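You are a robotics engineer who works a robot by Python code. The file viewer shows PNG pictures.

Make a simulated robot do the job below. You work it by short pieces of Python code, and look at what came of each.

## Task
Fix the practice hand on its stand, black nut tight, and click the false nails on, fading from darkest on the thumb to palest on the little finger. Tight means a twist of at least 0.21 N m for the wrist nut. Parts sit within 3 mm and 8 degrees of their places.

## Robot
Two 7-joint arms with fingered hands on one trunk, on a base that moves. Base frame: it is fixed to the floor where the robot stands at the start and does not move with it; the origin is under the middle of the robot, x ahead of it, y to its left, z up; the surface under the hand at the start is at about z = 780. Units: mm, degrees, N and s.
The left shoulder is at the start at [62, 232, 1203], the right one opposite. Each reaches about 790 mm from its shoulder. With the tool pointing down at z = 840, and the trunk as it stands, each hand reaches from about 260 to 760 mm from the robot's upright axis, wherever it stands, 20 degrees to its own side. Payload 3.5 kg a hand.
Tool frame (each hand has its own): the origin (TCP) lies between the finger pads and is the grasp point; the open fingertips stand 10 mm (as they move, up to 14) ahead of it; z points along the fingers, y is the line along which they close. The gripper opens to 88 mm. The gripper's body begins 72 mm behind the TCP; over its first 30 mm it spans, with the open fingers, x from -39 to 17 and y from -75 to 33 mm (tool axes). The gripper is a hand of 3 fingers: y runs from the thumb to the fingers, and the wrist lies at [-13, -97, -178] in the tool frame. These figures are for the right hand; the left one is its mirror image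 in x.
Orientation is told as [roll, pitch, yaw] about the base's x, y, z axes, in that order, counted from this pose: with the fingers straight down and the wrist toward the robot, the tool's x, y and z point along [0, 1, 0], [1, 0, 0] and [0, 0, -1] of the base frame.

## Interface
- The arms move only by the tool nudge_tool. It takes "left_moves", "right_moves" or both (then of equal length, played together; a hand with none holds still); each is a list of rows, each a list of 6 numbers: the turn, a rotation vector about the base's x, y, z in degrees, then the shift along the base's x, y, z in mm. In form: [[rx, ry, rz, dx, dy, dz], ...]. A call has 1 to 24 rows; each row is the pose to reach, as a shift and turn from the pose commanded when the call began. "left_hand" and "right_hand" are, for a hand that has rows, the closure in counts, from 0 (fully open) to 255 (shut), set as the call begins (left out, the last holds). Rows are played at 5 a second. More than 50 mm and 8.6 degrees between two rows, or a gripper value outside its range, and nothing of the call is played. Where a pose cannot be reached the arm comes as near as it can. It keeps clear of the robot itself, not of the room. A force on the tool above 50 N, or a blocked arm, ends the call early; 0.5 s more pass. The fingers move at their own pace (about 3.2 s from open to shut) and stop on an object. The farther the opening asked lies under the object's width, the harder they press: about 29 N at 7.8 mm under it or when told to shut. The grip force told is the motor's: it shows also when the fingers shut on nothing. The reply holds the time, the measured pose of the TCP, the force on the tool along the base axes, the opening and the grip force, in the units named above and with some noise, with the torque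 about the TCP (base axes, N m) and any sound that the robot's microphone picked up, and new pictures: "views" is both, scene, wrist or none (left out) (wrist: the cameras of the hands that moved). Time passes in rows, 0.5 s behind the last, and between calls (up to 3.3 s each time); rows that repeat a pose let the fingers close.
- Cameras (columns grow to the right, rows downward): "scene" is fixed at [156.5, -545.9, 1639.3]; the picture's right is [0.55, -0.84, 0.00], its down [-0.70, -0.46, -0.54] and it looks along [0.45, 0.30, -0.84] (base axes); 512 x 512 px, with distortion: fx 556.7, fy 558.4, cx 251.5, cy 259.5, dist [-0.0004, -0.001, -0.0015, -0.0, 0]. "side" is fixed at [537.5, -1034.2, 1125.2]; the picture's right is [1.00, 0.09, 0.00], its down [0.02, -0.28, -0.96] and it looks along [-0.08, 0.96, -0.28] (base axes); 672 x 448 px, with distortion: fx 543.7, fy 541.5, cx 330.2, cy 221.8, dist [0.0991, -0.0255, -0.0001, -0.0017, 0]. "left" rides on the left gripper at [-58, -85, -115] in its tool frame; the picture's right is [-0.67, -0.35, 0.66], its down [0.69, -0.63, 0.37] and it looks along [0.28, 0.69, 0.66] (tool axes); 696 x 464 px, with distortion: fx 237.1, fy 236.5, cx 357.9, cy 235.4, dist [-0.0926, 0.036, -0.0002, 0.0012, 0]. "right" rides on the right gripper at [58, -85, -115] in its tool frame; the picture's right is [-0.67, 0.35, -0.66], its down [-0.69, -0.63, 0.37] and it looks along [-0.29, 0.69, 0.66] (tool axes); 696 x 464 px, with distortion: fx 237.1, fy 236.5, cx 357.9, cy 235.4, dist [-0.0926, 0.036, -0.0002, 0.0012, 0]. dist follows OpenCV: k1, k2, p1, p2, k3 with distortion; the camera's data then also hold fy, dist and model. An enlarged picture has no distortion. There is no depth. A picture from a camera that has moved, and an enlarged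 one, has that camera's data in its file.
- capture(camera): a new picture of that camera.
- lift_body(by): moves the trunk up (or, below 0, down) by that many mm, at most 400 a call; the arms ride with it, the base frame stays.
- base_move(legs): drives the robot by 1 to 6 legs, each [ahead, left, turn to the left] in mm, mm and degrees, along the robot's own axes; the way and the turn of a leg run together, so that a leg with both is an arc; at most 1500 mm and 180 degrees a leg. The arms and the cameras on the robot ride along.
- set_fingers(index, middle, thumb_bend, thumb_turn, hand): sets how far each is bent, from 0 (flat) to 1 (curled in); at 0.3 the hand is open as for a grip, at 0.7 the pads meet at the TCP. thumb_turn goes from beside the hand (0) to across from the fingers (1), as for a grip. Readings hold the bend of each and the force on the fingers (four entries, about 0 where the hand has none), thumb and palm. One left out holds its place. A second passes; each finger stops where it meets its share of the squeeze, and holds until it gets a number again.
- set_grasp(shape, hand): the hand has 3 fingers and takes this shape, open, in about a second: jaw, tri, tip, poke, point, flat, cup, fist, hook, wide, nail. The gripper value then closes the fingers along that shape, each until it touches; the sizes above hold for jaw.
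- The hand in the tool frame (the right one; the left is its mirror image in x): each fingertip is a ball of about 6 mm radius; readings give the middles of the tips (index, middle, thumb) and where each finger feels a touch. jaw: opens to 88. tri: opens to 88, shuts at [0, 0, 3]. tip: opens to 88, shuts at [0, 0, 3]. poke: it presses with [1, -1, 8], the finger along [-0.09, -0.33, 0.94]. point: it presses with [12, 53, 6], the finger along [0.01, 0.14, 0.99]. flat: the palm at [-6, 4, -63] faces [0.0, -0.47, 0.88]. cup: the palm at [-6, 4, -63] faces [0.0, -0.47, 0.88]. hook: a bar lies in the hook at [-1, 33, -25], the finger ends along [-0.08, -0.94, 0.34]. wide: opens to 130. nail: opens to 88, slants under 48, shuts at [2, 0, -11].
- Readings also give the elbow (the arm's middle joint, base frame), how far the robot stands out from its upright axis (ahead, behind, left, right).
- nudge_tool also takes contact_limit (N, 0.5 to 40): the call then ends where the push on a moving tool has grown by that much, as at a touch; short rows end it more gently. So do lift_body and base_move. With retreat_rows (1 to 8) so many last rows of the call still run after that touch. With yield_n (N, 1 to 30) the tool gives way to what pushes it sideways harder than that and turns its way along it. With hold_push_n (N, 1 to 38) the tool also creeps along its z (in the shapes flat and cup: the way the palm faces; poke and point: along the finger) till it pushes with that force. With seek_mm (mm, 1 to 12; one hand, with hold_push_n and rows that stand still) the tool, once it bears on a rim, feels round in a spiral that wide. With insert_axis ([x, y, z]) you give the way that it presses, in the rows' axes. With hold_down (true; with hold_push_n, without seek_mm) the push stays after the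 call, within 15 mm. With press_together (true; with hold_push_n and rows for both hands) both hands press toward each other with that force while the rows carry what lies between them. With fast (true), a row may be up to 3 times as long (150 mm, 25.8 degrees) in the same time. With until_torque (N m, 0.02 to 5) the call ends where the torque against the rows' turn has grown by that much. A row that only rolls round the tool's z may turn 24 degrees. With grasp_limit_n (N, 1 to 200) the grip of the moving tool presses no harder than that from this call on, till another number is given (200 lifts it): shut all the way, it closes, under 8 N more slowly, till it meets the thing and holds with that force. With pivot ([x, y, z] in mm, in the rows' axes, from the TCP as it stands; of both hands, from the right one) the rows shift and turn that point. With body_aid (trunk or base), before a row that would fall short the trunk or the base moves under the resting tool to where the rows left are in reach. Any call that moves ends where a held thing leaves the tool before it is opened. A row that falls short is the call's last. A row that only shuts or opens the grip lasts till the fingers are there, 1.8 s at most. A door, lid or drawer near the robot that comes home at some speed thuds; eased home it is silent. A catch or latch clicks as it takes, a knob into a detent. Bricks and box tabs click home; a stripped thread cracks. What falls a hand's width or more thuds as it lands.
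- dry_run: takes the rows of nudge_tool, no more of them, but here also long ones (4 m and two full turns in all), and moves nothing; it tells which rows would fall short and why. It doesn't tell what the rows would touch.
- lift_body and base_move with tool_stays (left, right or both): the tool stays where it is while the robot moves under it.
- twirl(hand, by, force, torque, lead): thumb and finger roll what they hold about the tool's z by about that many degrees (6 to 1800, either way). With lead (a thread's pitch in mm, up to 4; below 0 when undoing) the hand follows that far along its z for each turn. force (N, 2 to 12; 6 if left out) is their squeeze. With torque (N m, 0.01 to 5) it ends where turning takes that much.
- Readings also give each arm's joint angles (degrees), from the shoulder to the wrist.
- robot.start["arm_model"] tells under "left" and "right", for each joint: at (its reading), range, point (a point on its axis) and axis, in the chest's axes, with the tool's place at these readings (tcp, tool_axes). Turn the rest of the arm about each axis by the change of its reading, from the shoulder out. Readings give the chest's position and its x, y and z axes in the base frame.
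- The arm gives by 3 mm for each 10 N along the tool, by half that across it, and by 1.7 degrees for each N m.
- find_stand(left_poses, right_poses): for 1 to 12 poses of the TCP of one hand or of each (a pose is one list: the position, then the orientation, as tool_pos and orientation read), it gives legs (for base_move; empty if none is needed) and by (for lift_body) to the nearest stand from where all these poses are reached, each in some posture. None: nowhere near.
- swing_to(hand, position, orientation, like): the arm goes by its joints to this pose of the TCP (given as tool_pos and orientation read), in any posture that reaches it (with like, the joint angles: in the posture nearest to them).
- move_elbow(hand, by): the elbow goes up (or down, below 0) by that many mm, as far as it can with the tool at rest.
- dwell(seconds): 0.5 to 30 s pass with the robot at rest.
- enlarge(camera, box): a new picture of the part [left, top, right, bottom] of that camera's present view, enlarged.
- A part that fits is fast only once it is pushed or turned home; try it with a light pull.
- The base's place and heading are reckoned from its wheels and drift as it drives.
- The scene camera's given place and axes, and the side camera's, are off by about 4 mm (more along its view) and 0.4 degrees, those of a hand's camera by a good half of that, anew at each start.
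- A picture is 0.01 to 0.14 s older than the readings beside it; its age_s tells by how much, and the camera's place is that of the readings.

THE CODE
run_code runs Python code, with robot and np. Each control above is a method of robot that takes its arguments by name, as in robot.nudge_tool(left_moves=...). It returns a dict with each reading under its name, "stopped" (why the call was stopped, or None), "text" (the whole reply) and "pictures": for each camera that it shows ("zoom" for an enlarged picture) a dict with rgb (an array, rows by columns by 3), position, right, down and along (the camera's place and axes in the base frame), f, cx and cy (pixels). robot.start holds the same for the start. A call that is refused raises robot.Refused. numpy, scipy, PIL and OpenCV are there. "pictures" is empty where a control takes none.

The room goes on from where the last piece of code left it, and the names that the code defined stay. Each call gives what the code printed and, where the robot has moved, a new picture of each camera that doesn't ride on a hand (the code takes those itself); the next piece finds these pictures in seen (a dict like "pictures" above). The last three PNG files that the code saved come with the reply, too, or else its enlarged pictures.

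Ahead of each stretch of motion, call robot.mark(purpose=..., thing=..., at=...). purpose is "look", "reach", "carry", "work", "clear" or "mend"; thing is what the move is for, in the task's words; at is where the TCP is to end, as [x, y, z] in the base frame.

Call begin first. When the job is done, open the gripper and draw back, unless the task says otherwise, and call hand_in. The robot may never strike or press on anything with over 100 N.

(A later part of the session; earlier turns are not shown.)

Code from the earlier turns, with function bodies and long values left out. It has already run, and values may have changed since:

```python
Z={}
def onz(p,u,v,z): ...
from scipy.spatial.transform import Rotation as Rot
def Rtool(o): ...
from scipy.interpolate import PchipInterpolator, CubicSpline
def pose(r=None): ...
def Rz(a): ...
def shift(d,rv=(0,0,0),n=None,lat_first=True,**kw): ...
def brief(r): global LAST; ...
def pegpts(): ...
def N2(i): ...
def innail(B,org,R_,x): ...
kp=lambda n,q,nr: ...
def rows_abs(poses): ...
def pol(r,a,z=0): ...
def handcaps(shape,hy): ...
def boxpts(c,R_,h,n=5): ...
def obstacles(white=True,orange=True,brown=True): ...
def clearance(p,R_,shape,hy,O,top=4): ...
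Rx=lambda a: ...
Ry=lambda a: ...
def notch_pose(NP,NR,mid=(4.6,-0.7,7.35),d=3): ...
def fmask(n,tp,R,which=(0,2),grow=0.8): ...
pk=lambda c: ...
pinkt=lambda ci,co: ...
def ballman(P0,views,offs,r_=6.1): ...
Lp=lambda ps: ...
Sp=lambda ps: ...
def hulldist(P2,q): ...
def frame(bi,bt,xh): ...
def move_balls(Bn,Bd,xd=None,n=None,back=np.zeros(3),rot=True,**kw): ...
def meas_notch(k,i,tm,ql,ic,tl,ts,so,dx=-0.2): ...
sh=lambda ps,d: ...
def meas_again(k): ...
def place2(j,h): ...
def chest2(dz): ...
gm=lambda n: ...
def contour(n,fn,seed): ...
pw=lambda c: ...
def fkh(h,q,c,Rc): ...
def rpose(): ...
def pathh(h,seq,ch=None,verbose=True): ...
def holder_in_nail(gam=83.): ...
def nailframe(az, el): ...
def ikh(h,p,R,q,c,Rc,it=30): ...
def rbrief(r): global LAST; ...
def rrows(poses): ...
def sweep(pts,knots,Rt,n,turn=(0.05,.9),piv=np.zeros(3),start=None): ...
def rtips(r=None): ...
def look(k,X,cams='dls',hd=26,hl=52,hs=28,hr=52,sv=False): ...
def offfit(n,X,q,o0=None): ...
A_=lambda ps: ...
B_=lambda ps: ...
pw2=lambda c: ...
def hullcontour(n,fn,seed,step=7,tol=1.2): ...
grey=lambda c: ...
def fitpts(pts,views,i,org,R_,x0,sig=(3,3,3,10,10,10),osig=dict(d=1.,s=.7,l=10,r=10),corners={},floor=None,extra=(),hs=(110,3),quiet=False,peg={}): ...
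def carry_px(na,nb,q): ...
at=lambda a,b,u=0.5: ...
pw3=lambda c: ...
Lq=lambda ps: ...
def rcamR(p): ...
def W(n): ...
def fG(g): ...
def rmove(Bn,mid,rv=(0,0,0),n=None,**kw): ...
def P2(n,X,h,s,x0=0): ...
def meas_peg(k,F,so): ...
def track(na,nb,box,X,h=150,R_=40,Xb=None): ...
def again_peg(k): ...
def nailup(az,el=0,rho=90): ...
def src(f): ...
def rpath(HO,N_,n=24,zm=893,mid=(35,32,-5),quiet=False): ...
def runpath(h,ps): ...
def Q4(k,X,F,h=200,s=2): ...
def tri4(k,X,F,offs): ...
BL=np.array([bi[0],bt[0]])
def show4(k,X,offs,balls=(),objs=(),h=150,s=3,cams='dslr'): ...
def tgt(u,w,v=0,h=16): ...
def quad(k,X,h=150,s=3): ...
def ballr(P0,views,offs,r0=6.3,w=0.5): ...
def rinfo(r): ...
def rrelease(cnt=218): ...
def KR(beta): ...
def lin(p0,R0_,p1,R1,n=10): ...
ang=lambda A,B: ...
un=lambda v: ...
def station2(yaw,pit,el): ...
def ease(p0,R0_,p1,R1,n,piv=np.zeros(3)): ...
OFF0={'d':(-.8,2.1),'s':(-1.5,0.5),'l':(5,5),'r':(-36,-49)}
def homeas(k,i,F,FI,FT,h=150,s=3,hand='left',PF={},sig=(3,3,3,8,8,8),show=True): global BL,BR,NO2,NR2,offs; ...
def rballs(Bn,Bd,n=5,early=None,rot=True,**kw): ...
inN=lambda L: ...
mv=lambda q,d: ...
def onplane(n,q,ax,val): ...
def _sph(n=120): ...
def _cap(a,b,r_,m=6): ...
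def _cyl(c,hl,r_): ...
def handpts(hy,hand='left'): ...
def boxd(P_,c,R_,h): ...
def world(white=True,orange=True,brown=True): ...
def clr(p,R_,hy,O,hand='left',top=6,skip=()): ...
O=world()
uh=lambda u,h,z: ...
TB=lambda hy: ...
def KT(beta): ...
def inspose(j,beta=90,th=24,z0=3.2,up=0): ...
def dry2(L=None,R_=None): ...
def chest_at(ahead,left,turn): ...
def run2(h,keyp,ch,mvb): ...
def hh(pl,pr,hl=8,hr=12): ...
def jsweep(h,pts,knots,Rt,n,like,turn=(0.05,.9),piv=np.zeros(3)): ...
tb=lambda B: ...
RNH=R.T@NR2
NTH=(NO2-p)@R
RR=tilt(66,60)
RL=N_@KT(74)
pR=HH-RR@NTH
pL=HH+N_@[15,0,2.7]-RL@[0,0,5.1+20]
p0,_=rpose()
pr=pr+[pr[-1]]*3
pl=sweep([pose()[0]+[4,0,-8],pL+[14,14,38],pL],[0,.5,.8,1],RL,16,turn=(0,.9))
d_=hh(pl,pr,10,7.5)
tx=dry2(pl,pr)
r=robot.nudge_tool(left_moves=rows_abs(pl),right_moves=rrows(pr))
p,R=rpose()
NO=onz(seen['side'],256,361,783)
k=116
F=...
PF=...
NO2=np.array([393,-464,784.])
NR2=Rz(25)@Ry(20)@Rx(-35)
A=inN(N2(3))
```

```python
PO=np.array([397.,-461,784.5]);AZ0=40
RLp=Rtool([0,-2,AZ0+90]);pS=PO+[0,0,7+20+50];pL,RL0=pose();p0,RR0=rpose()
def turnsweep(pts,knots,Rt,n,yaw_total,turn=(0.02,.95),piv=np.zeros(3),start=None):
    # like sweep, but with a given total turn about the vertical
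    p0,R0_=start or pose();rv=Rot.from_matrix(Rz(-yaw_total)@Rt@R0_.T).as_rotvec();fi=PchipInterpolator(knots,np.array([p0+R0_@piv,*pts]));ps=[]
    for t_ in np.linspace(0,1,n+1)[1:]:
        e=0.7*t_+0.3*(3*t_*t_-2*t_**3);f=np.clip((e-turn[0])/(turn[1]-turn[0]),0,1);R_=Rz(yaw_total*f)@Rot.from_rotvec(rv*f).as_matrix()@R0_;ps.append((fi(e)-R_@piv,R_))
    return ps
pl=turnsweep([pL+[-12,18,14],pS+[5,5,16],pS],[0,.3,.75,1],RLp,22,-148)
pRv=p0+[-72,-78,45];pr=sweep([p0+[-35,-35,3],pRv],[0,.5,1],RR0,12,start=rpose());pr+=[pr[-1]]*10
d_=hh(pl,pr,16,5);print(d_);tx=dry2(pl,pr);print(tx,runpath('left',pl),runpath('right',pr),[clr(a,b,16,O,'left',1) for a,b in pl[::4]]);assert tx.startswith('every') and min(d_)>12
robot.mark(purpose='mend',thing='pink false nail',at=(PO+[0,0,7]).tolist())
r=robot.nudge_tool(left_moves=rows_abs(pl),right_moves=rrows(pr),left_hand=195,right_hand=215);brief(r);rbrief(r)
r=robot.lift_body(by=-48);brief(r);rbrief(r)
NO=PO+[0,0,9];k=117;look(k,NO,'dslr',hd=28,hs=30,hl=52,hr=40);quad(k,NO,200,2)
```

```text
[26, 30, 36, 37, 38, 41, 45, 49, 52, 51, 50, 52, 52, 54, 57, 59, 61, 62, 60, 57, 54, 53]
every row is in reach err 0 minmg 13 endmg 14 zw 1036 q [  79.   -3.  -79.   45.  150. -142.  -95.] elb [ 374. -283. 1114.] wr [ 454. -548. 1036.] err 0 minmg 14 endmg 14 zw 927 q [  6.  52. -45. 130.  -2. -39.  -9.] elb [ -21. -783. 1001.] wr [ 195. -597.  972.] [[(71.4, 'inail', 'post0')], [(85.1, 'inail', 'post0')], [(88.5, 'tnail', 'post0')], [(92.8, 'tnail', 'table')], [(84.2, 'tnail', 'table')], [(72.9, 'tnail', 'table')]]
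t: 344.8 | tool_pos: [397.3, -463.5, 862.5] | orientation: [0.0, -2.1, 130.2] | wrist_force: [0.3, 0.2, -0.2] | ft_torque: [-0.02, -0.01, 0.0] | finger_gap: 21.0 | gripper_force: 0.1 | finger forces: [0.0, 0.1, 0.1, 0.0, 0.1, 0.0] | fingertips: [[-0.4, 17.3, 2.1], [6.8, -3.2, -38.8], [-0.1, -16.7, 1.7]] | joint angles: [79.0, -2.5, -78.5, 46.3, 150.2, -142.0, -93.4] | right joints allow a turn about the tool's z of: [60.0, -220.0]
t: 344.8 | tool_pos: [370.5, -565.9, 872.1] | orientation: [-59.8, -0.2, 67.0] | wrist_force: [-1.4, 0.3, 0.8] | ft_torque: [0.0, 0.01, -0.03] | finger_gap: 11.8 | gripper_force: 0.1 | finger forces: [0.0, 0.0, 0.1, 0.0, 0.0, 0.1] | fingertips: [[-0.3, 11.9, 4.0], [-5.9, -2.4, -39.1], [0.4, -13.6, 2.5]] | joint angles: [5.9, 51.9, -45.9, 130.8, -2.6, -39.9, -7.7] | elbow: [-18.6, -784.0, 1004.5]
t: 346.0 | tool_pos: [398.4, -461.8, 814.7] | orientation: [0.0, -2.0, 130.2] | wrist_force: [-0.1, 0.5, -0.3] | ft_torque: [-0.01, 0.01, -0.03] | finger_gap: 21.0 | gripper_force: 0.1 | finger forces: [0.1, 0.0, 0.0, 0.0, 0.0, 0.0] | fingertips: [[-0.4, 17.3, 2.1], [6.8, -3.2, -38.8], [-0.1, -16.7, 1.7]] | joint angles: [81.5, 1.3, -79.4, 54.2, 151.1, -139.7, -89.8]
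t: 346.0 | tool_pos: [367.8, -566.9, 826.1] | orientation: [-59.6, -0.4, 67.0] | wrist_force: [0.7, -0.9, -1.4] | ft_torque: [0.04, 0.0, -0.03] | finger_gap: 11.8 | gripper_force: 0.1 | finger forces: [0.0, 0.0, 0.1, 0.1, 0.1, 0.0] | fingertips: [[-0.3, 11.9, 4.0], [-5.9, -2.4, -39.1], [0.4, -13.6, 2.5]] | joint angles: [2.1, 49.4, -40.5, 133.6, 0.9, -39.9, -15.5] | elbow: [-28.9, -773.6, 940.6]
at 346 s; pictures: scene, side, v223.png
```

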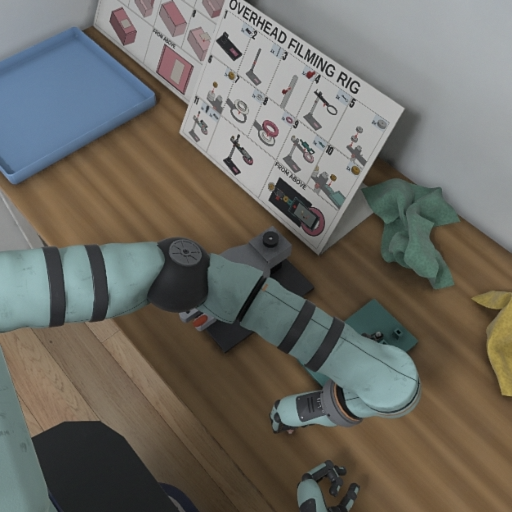

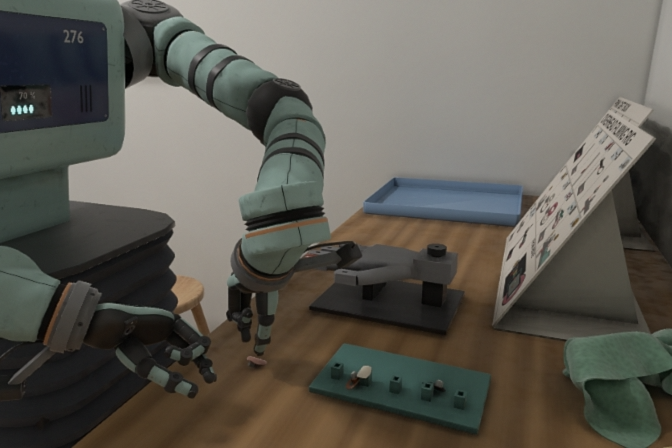

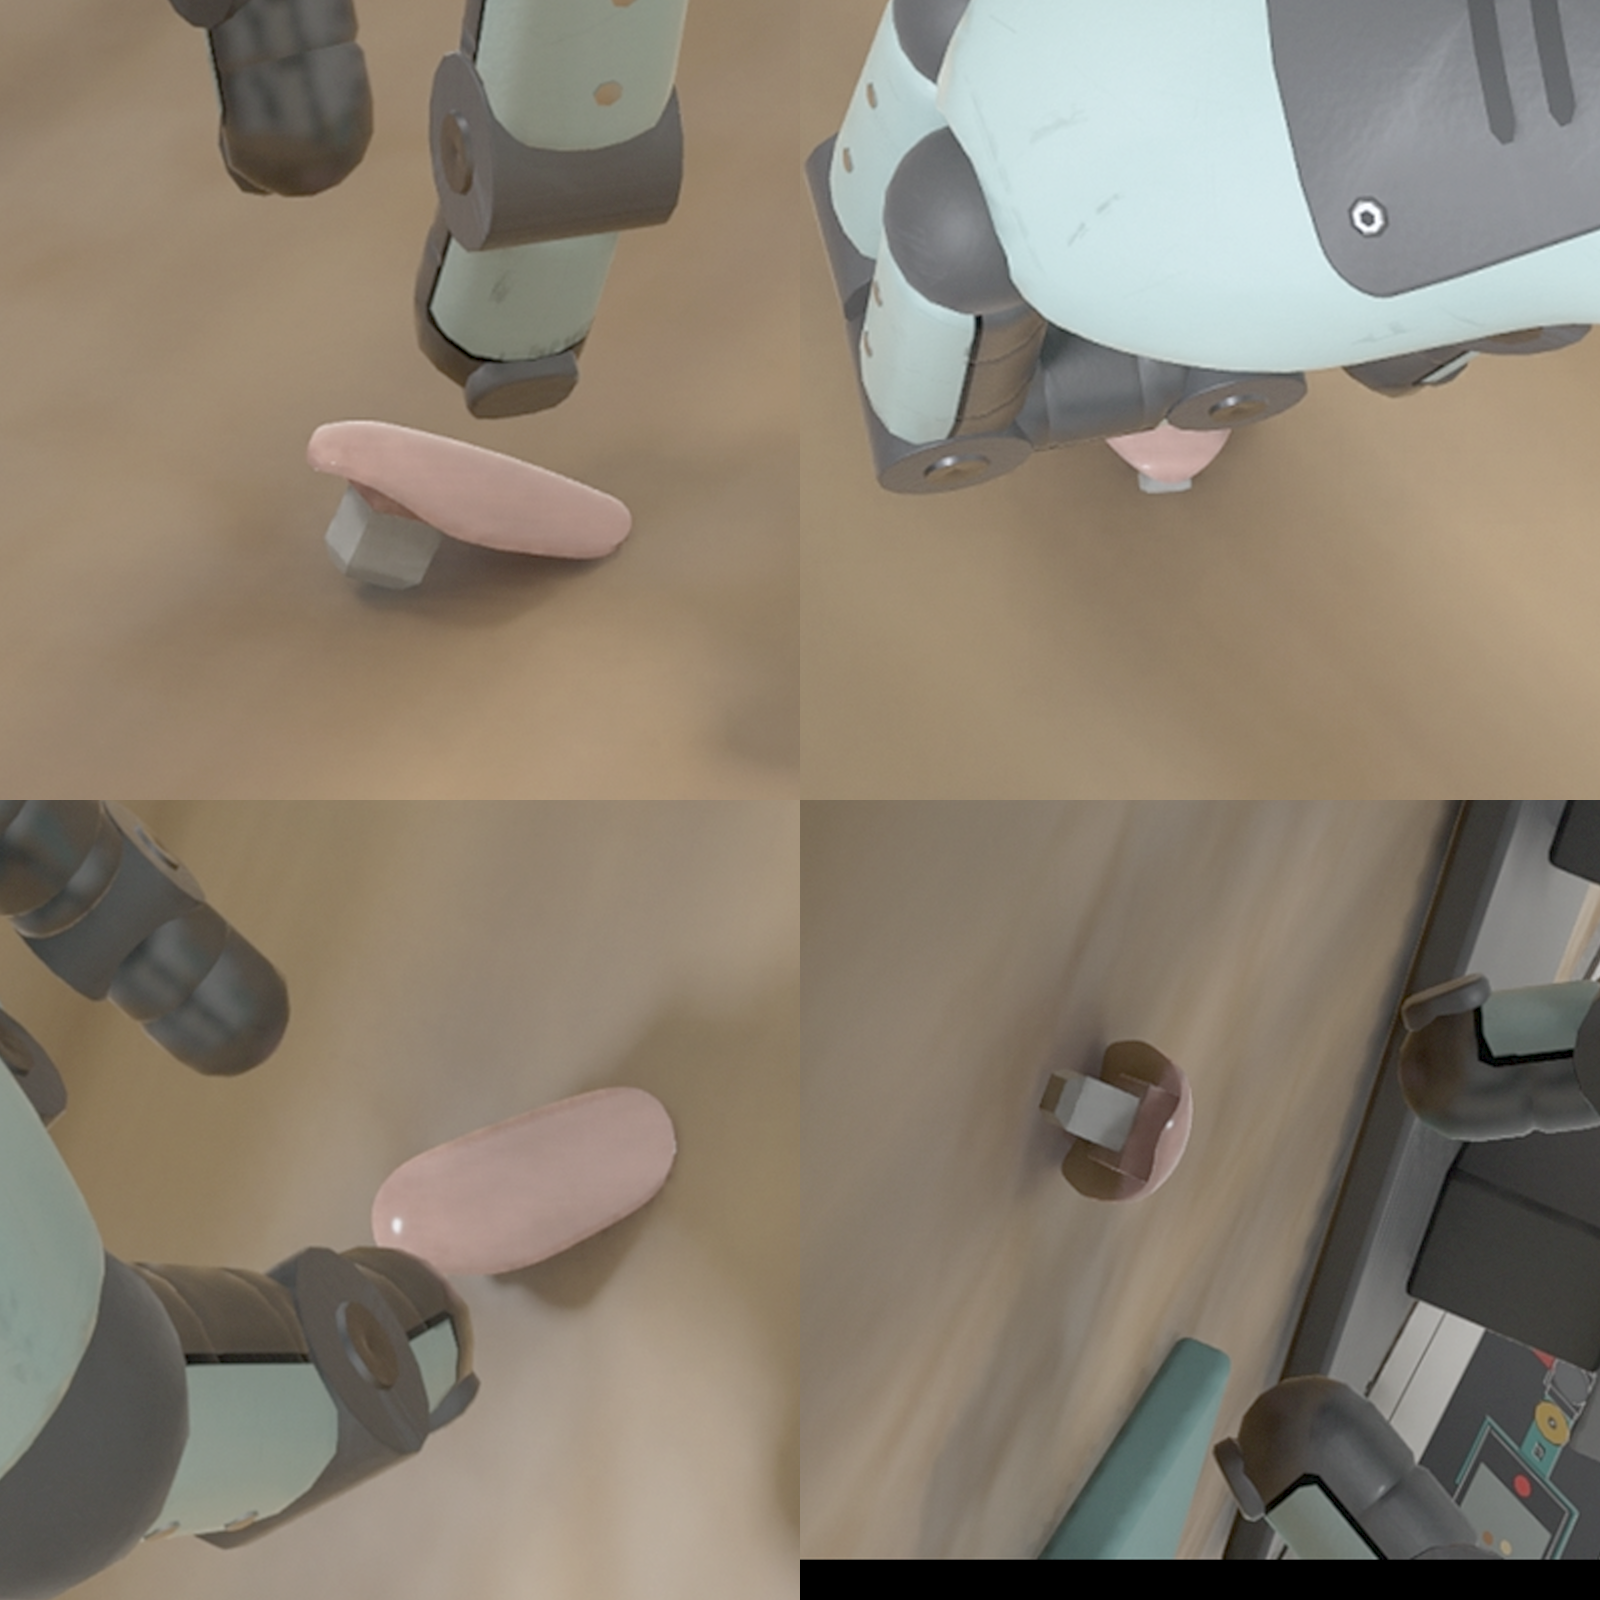

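```python
F=dict(d=[(306,458),(315,430),(335,422),(375,421),(420,430),(490,451),(560,475),(612,497),(631,515),(630,535),(612,553),(585,559),(540,557),(490,548),(317,470)],
l=[(625,1087),(655,1097),(673,1125),(676,1155),(660,1185),(620,1213),(560,1247),(500,1271),(460,1275),(373,1225),(378,1190),(410,1160),(470,1132),(550,1103)],
r=[(1140,1040),(1170,1055),(1188,1085),(1193,1120),(1186,1155),(1165,1185),(1125,1202),(1085,1195),(1063,1175),(1110,1048)],
s=[(1108,440),(1128,465),(1165,481),(1200,470),(1228,440)])
PF=dict(d=[(325,535),(327,552),(343,575),(368,585),(400,589),(420,582),(436,548)],r=[(1055,1068),(1040,1105),(1055,1125),(1083,1073),(1095,1143)],s=[(1145,492),(1190,490)])
FI=dict(d=[(265,193),(300,196),(340,185),(365,155),(374,120)],l=[(280,980),(290,1015),(277,1050),(245,1073),(210,1076),(180,1062)],r=[(1240,1430),(1255,1397),(1300,1375),(1340,1382),(1368,1403)])
FT=dict(d=[(415,290),(418,335),(440,372)],l=[(380,1247),(415,1256),(450,1283),(471,1315)],r=[(1398,1050),(1403,1095),(1430,1128),(1470,1141)])
NO2=PO+[0,0,0];NR2=Rz(40)@Ry(26);OFF0.update(d=(-1.5,1.8),r=(0,-40),l=(0,0),s=(0,1))
homeas(k,3,F,FI,FT,200,2,'left',PF,sig=(6,6,1,2,6,15));print(NO2,Rot.from_matrix(NR2).as_euler('xyz',degrees=True));A=inN(N2(3));print(A[:,2].min(),inN(pegpts())[:,2].min())
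```

```text
nail [ 0.95  2.22  0.08  2.3   2.53 -4.91] peg tip [ 0.71  2.49 -5.91] cost 49.0 {'d117_n': [-1.8, 2.2], 'l117_n': [6.1, 4.3], 'r117_n': [7.8, -4.0], 's117_n': [-0.4, -0.1]}
(np.float64(12.66), np.float64(10.37)) (np.float64(12.03), np.float64(8.44)) 
balls in nail [[ -5.81  -2.97  18.75]
 [-16.46  -0.08   8.84]] 
read [[-12.88  14.36  22.11]
 [ -9.85 -19.5   22.82]]
balls in tool [[-2.91 -0.6  10.28]
 [10.83  3.51 14.07]]
nail in left tool [ 0.6   2.03 29.64] [-0.63 28.31 -5.96]
nail in right tool [ 44.98 110.4    7.75] [ -65.78  -63.35 -139.62]
[ 396.26 -458.72  784.16] [-0.14 28.42 34.42]
777.8314368529046 777.7345159721265
at 346 s; pictures: v224.png
```

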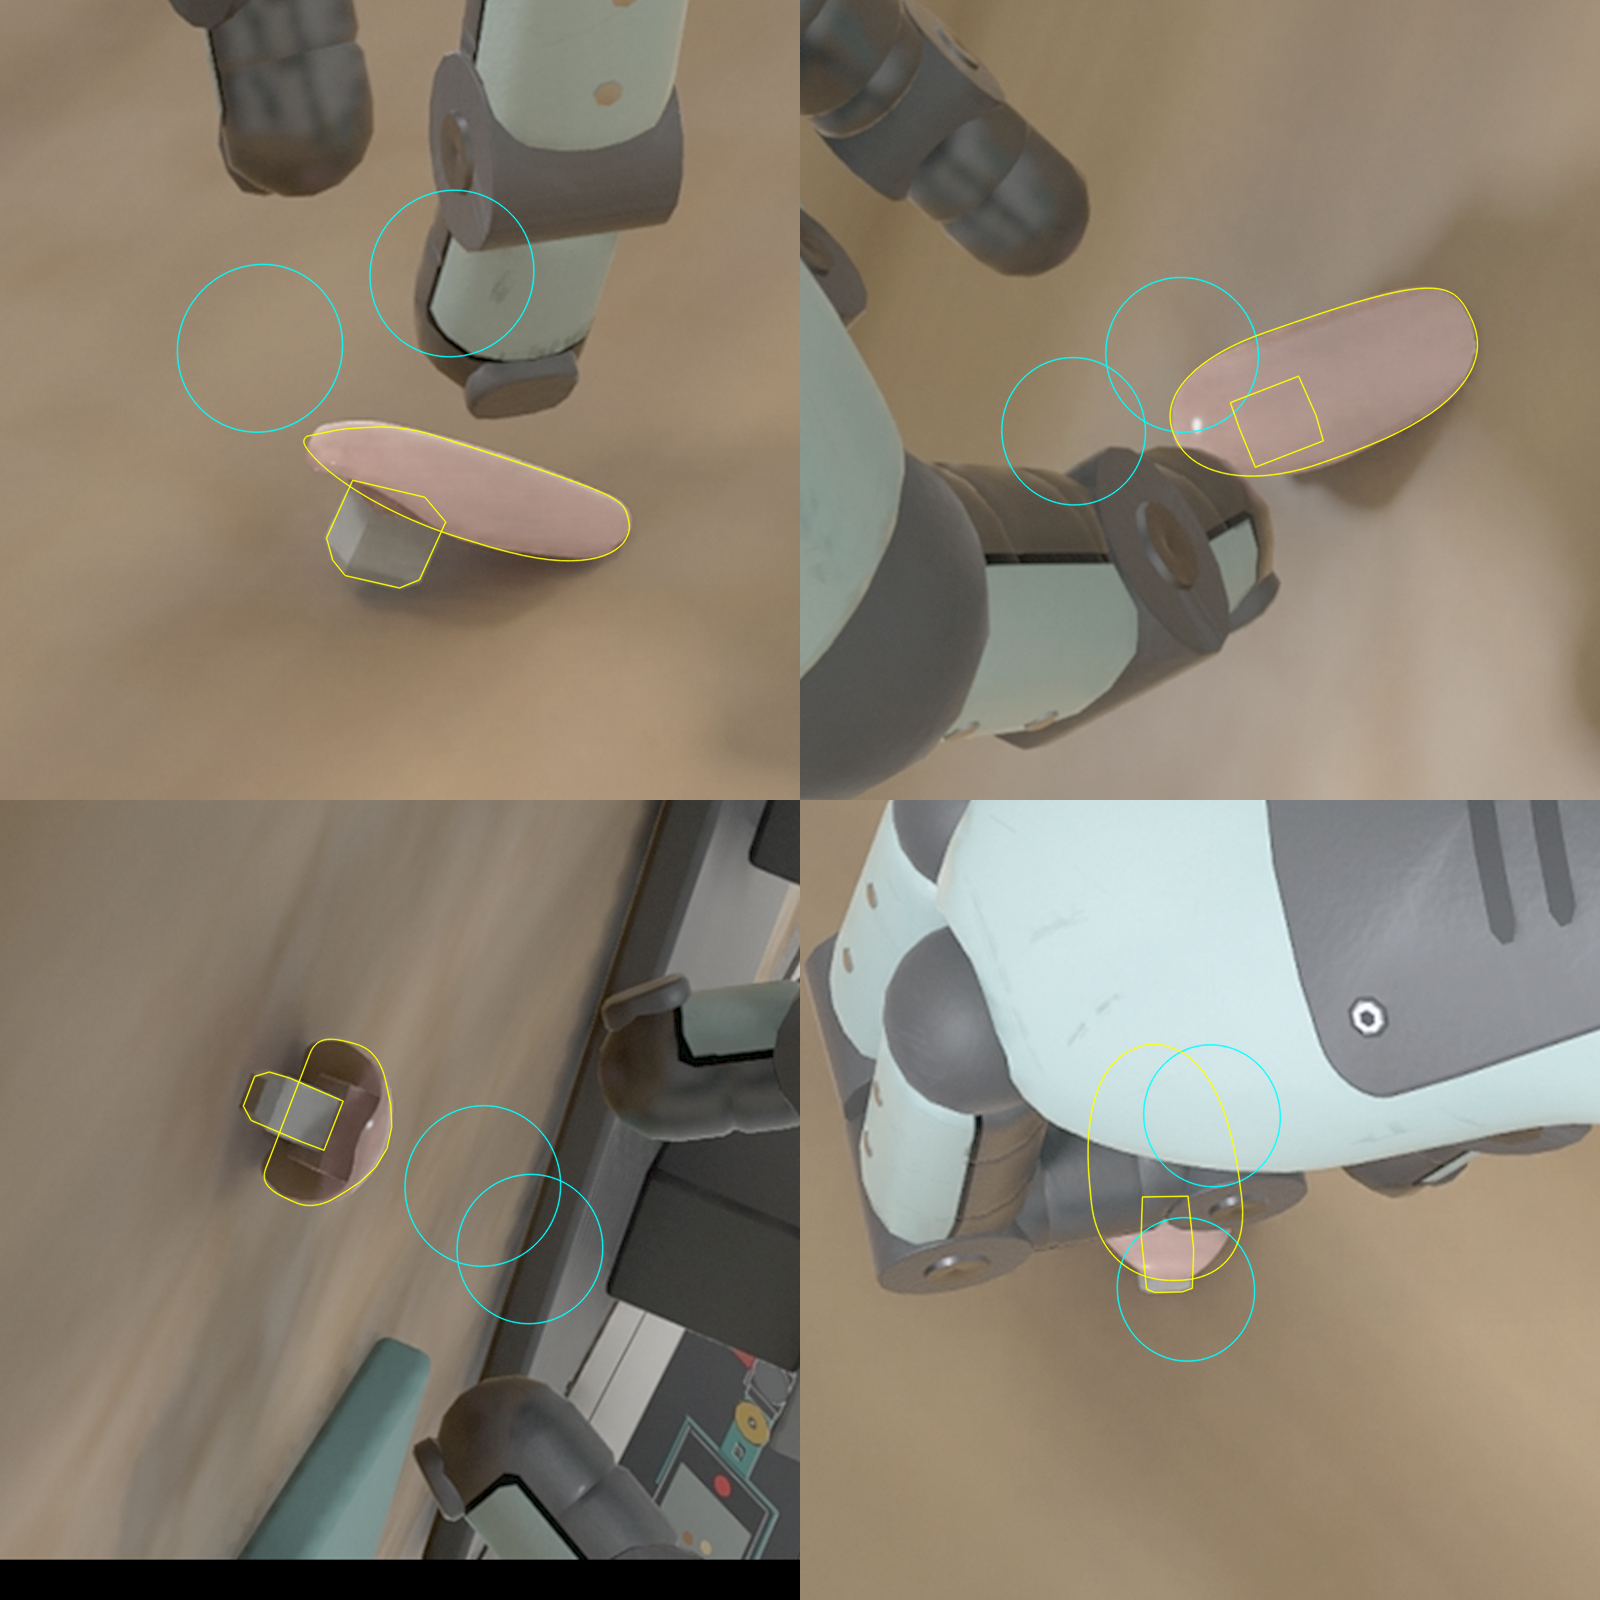

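```python
FI['r'],FT['r']=FT['r'],FI['r'];OFF0.update(r=(8,-4),l=(6,4))
homeas(k,3,F,FI,FT,200,2,'left',PF,sig=(3,3,.5,1,3,10));e_=Rot.from_matrix(NR2).as_euler('xyz',degrees=True);print(NO2,e_);FR=Rz(e_[2])
tb=lambda B:(B-NO2)@FR+[0,0,6.4];print(tb(BL))
```

```text
nail [ 0.12  0.24 -0.08  0.28  0.05  0.11] peg tip [ 0.12  0.27 -6.08] cost 44.6 {'d117_n': [-1.7, 2.2], 'l117_n': [6.0, 5.5], 'r117_n': [8.0, -2.3], 's117_n': [-0.0, 0.0]}
(np.float64(5.74), np.float64(0.61)) (np.float64(6.18), np.float64(0.37)) 
balls in nail [[-13.6   14.15  21.25]
 [-10.58 -18.6   22.18]] 
read [[-12.99  14.26  22.1 ]
 [-10.03 -19.61  22.98]]
balls in tool [[  0.94  17.27   5.06]
 [  1.06 -15.63   4.67]]
nail in left tool [ 0.51  2.25 29.77] [-0.32 28.35 -5.92]
nail in right tool [ 45.17 110.58   7.68] [ -65.67  -63.55 -139.32]
[ 396.18 -458.49  784.03] [ 0.2  28.47 34.55]
[[ -1.8   14.08  31.61]
 [  1.25 -18.68  30.89]]
at 346 s; pictures: v225.png
```

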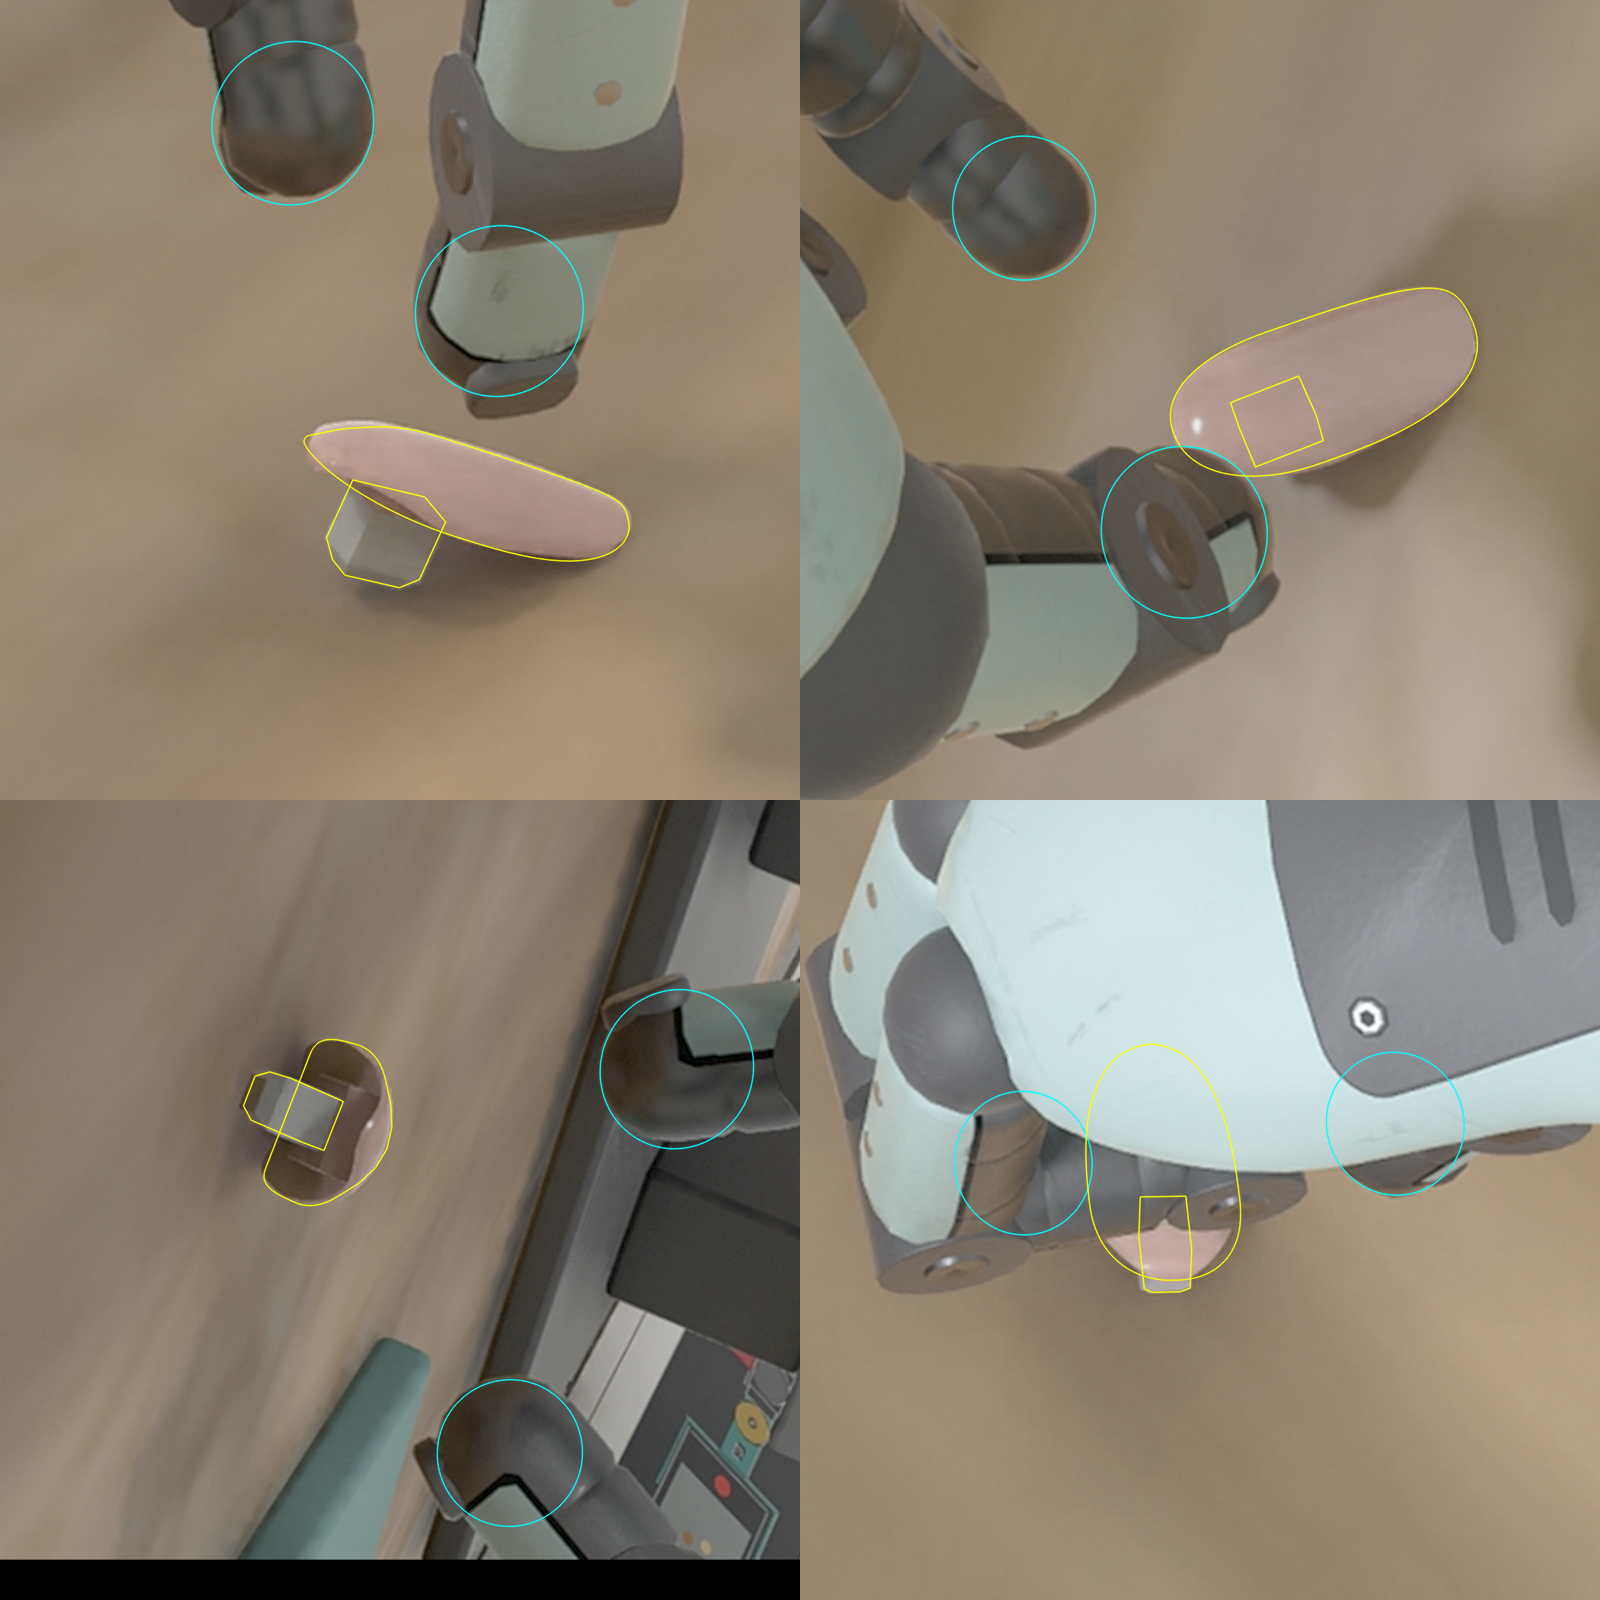

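```python
onT=lambda L:NO2+(np.array(L,float)-[0,0,6.4])@FR.T
robot.mark(purpose='reach',thing='pink false nail',at=onT([0.6,0,13]).round(1).tolist())
Bd=onT([[0.6,16.2,8.8],[0.6,-16.7,8.8]]);p,R=pose();dR=frame(Bd[0],Bd[1],-FR[:,0])@frame(BL[0],BL[1],R[:,0]).T;rv=Rot.from_matrix(dR).as_rotvec();m0=BL.mean(0);d=Bd.mean(0)-m0
rows=[np.r_[np.degrees(rv)*a_,m0+d*[a_,a_,e]+Rot.from_rotvec(rv*a_).as_matrix()@(p-m0)-p].round(3).tolist() for a_,e in[(.3,.1),(.75,.32),(1,.6),(1,.83),(1,.95),(1,1)]]
r=robot.nudge_tool(left_moves=rows);brief(r)
NO=NO2+[0,0,2];k=118;look(k,NO,'dslr',hd=28,hs=30,hl=52,hr=38);quad(k,NO)
```

```text
t: 348.1 | tool_pos: [397.4, -459.1, 791.4] | orientation: [0.1, -0.9, 125.1] | wrist_force: [-0.3, -0.3, -0.6] | ft_torque: [0.0, -0.02, -0.03] | finger_gap: 21.0 | gripper_force: 0.0 | finger forces: [0.0, 0.1, 0.0, 0.0, 0.1, 0.0] | fingertips: [[-0.4, 17.3, 2.1], [6.8, -3.2, -38.8], [-0.1, -16.7, 1.7]] | joint angles: [78.2, 0.1, -78.8, 53.8, 144.4, -140.0, -94.7]
at 348 s; pictures: scene, side, v226.png
```

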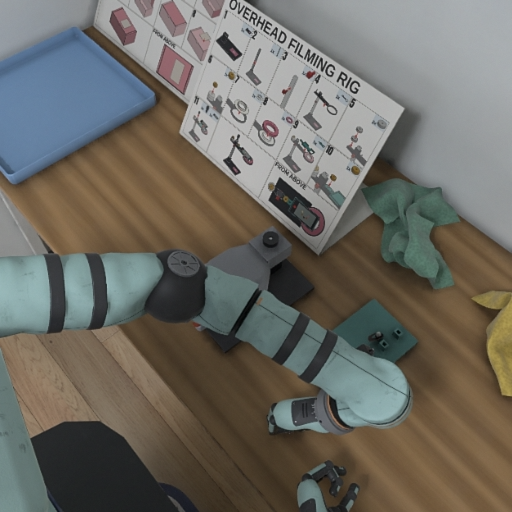

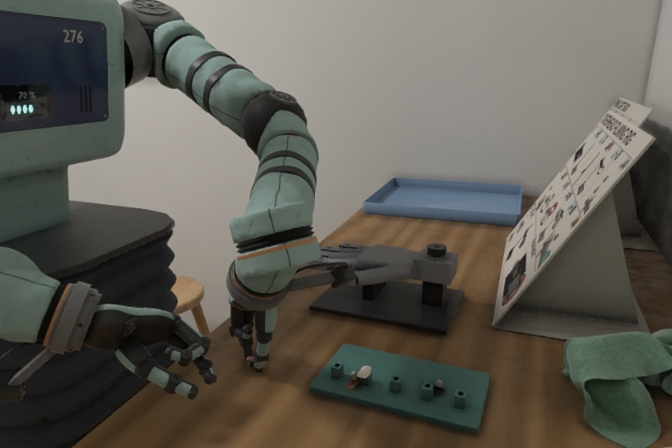

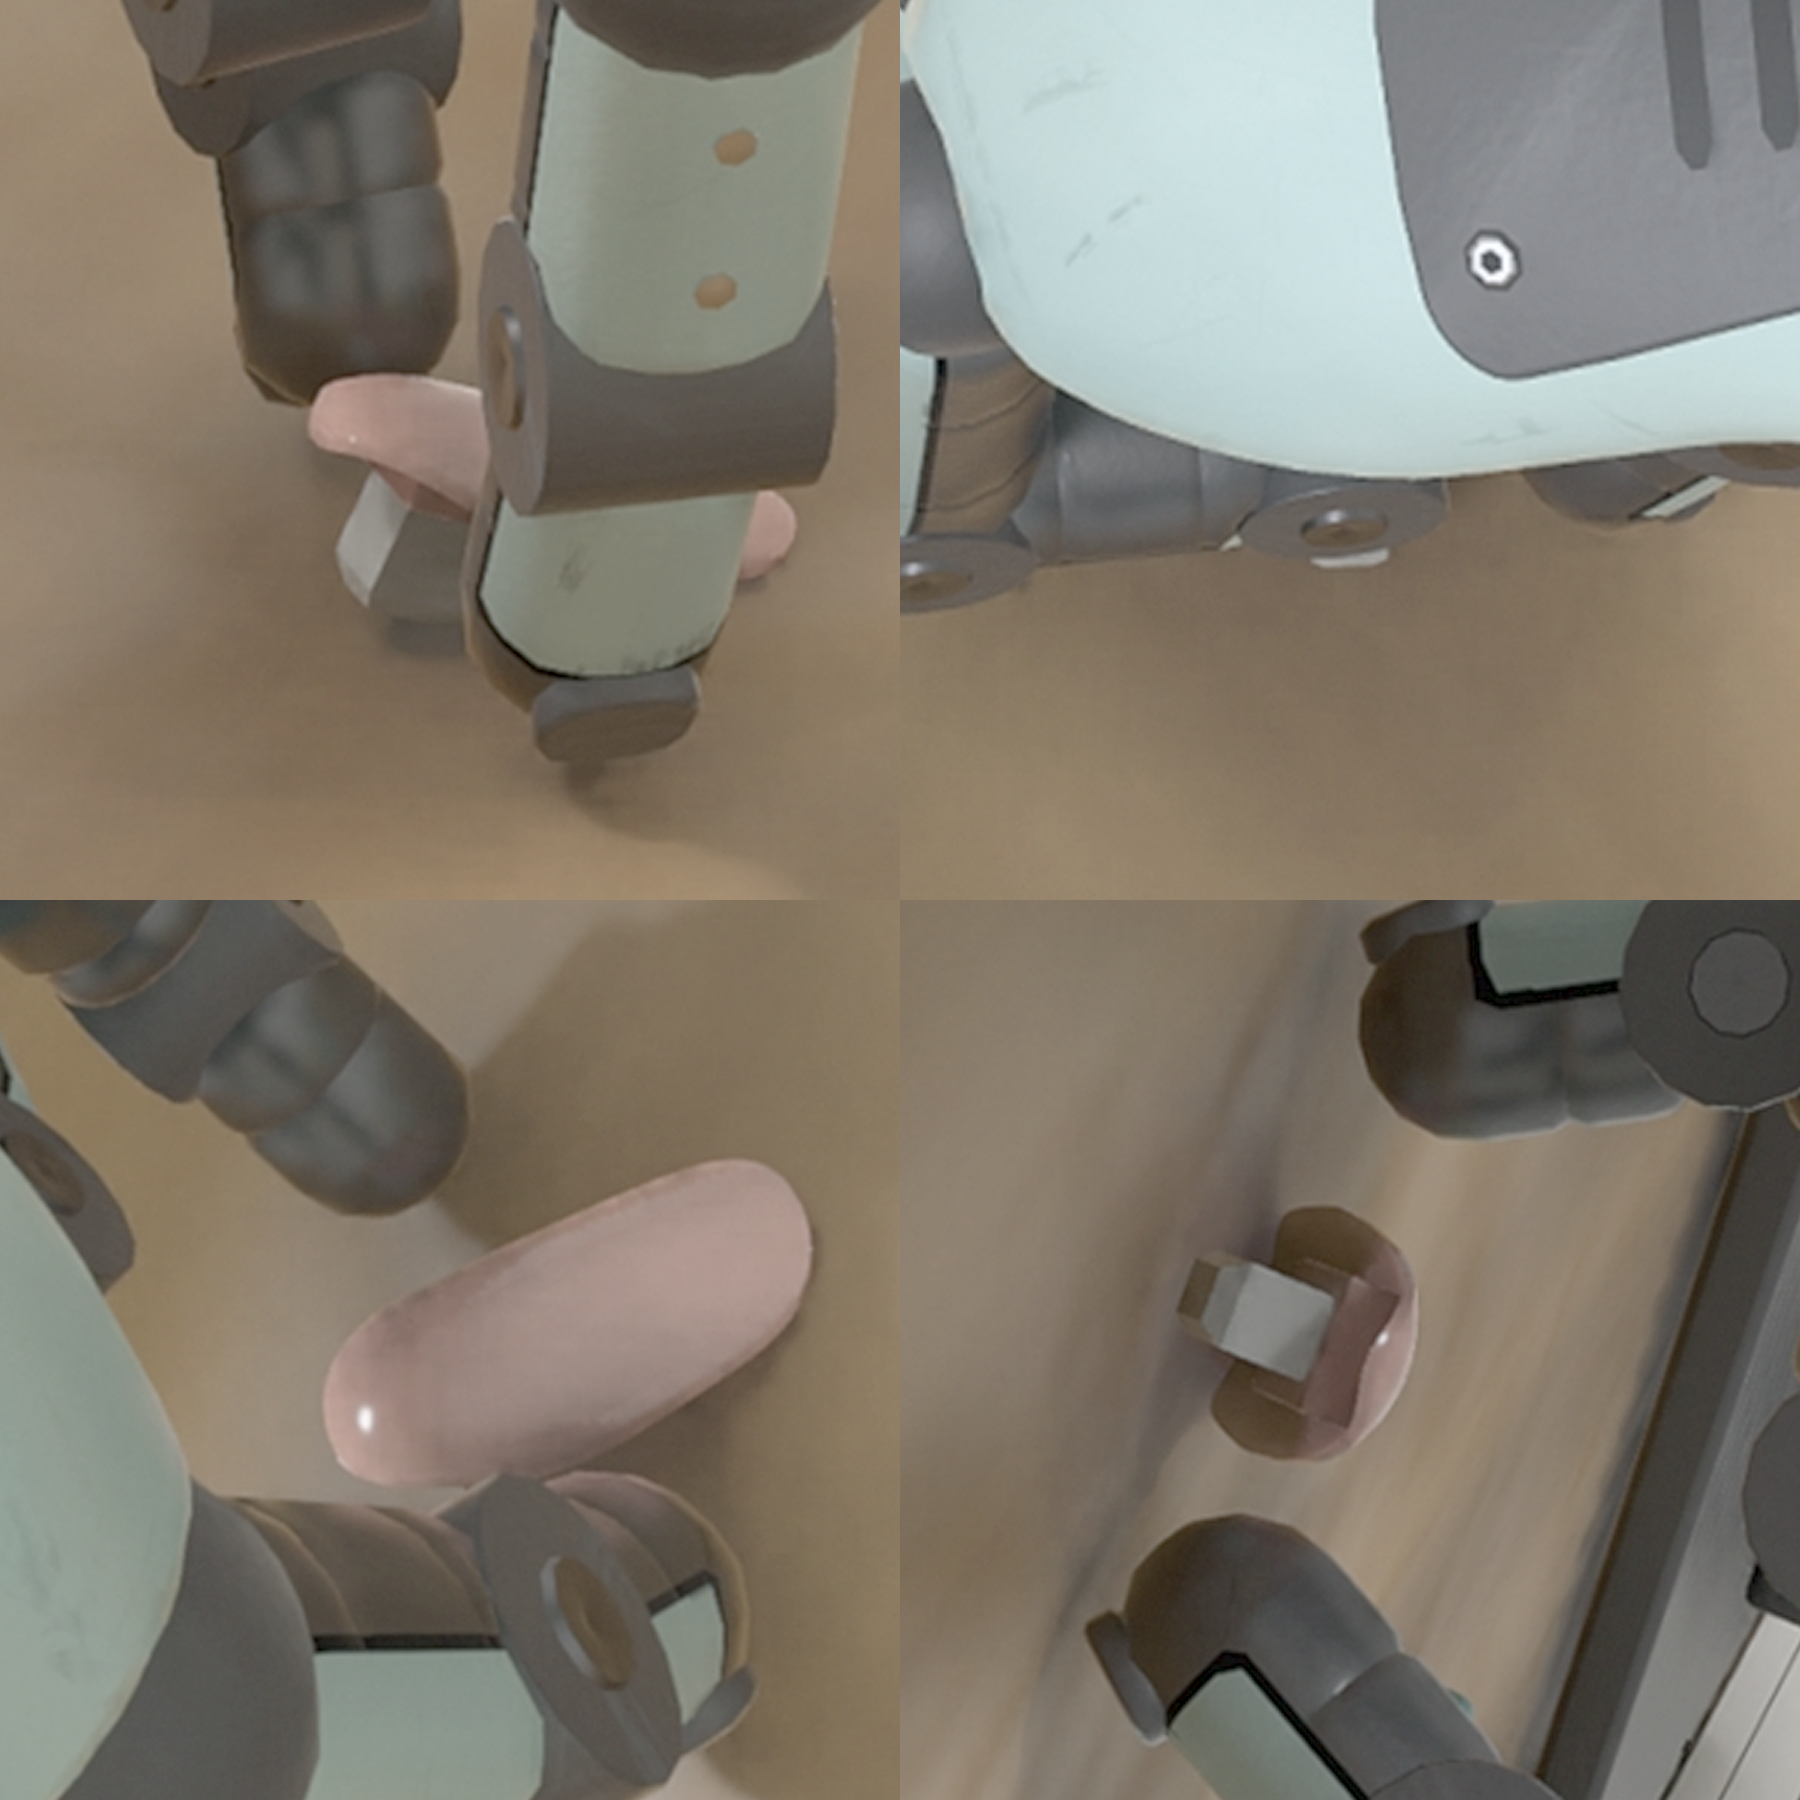

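```python
F=dict(d=[(308,420),(322,387),(355,375),(405,374),(460,384),(320,447),(785,497),(797,525),(790,552),(760,576)],
l=[(740,1159),(780,1172),(806,1215),(811,1265),(790,1315),(730,1367),(640,1425),(570,1465),(450,1486),(390,1483),(345,1465),(323,1420),(330,1370),(375,1320),(470,1260),(580,1208),(680,1170)],
r=[(1330,1205),(1370,1222),(1405,1260),(1418,1310),(1412,1365),(1385,1420),(1345,1455),(1300,1460),(1255,1455),(1215,1425),(1285,1215)])
PF=dict(d=[(335,548),(342,578),(368,607),(400,619),(360,495)],r=[(1200,1258),(1176,1308),(1198,1338),(1230,1252),(1270,1370),(1300,1282)])
FI=dict(d=[(270,385),(305,403),(440,365),(459,315)],l=[(455,1065),(470,1105),(462,1155),(430,1197),(380,1217),(335,1210),(300,1190)],r=[(1372,975),(1358,1025),(1370,1080),(1405,1122),(1455,1139)])
FT=dict(d=[(462,590),(468,650),(495,690),(525,710)],l=[(610,1471),(660,1487),(715,1530),(746,1590)],r=[(1127,1595),(1150,1555),(1195,1523),(1240,1513),(1295,1530),(1335,1565)])
homeas(k,3,F,FI,FT,150,3,'left',PF,sig=(.5,.5,.3,.5,1,1.5));print(tb(BL))
```

```text
nail [-0.2  -0.07 -0.03  0.08 -0.33 -0.15] peg tip [-0.17 -0.06 -6.03] cost 33.9 {'d118_n': [-1.3, 1.7], 'l118_n': [6.0, 5.8], 'r118_n': [-2.5, -1.0]}
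(np.float64(5.68), np.float64(0.26)) (np.float64(6.42), np.float64(0.42)) 
balls in nail [[  0.37  17.15   2.36]
 [  0.26 -15.82   2.72]] 
read [[  1.02  17.12   3.24]
 [  1.17 -16.88   3.32]]
balls in tool [[  0.99  17.34   5.08]
 [  1.37 -15.62   4.31]]
nail in left tool [2.66 0.19 6.78] [-0.48 27.96 -0.93]
nail in right tool [ 44.55 109.09   4.58] [ -66.06  -63.95 -139.11]
[[  1.52  17.14   8.36]
 [  1.44 -15.83   8.63]]
at 348 s; pictures: v227.png
```

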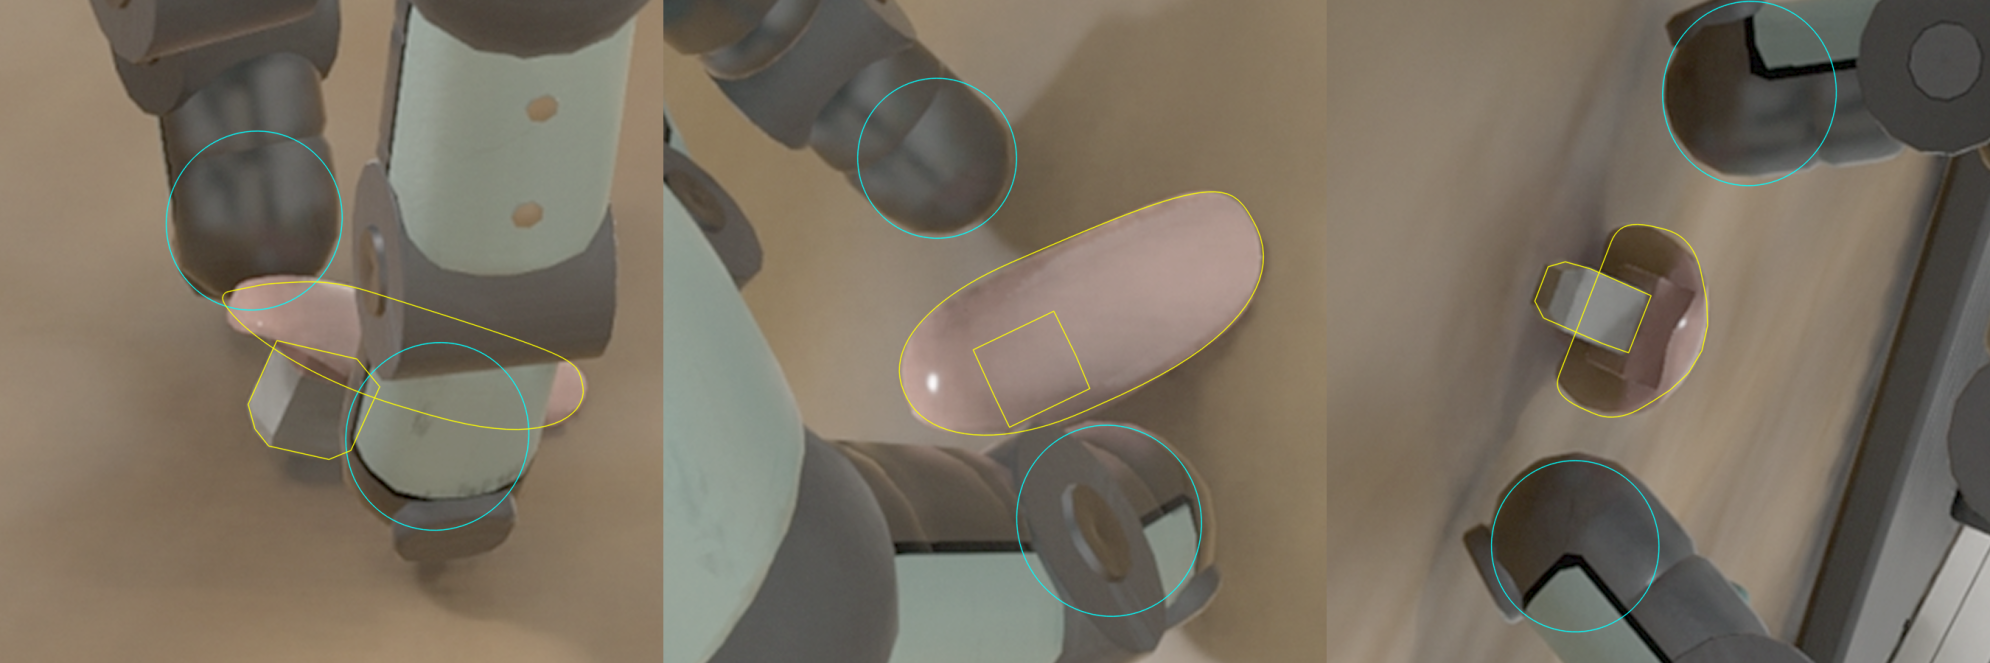

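```python
r=shift(FR@[-0.4,-0.8,-0.75],n=1,left_hand=208)
k=119;look(k,NO,'dslr',hd=28,hs=30,hl=52,hr=38);quad(k,NO)
```

```text
t: 348.9 | tool_pos: [399.8, -459.2, 790.9] | orientation: [0.1, -0.9, 125.1] | wrist_force: [0.9, 0.1, -0.3] | ft_torque: [0.0, 0.02, -0.01] | finger_gap: 20.0 | gripper_force: 3.2 | finger forces: [0.1, 0.0, 0.1, 0.0, 0.0, 0.1] | fingertips: [[0.3, 12.4, 2.2], [7.1, -3.4, -41.9], [-0.5, -12.8, 1.9]] | joint angles: [78.2, -0.6, -78.6, 52.6, 144.1, -140.1, -95.2]
at 349 s; pictures: scene, side, v228.png
```

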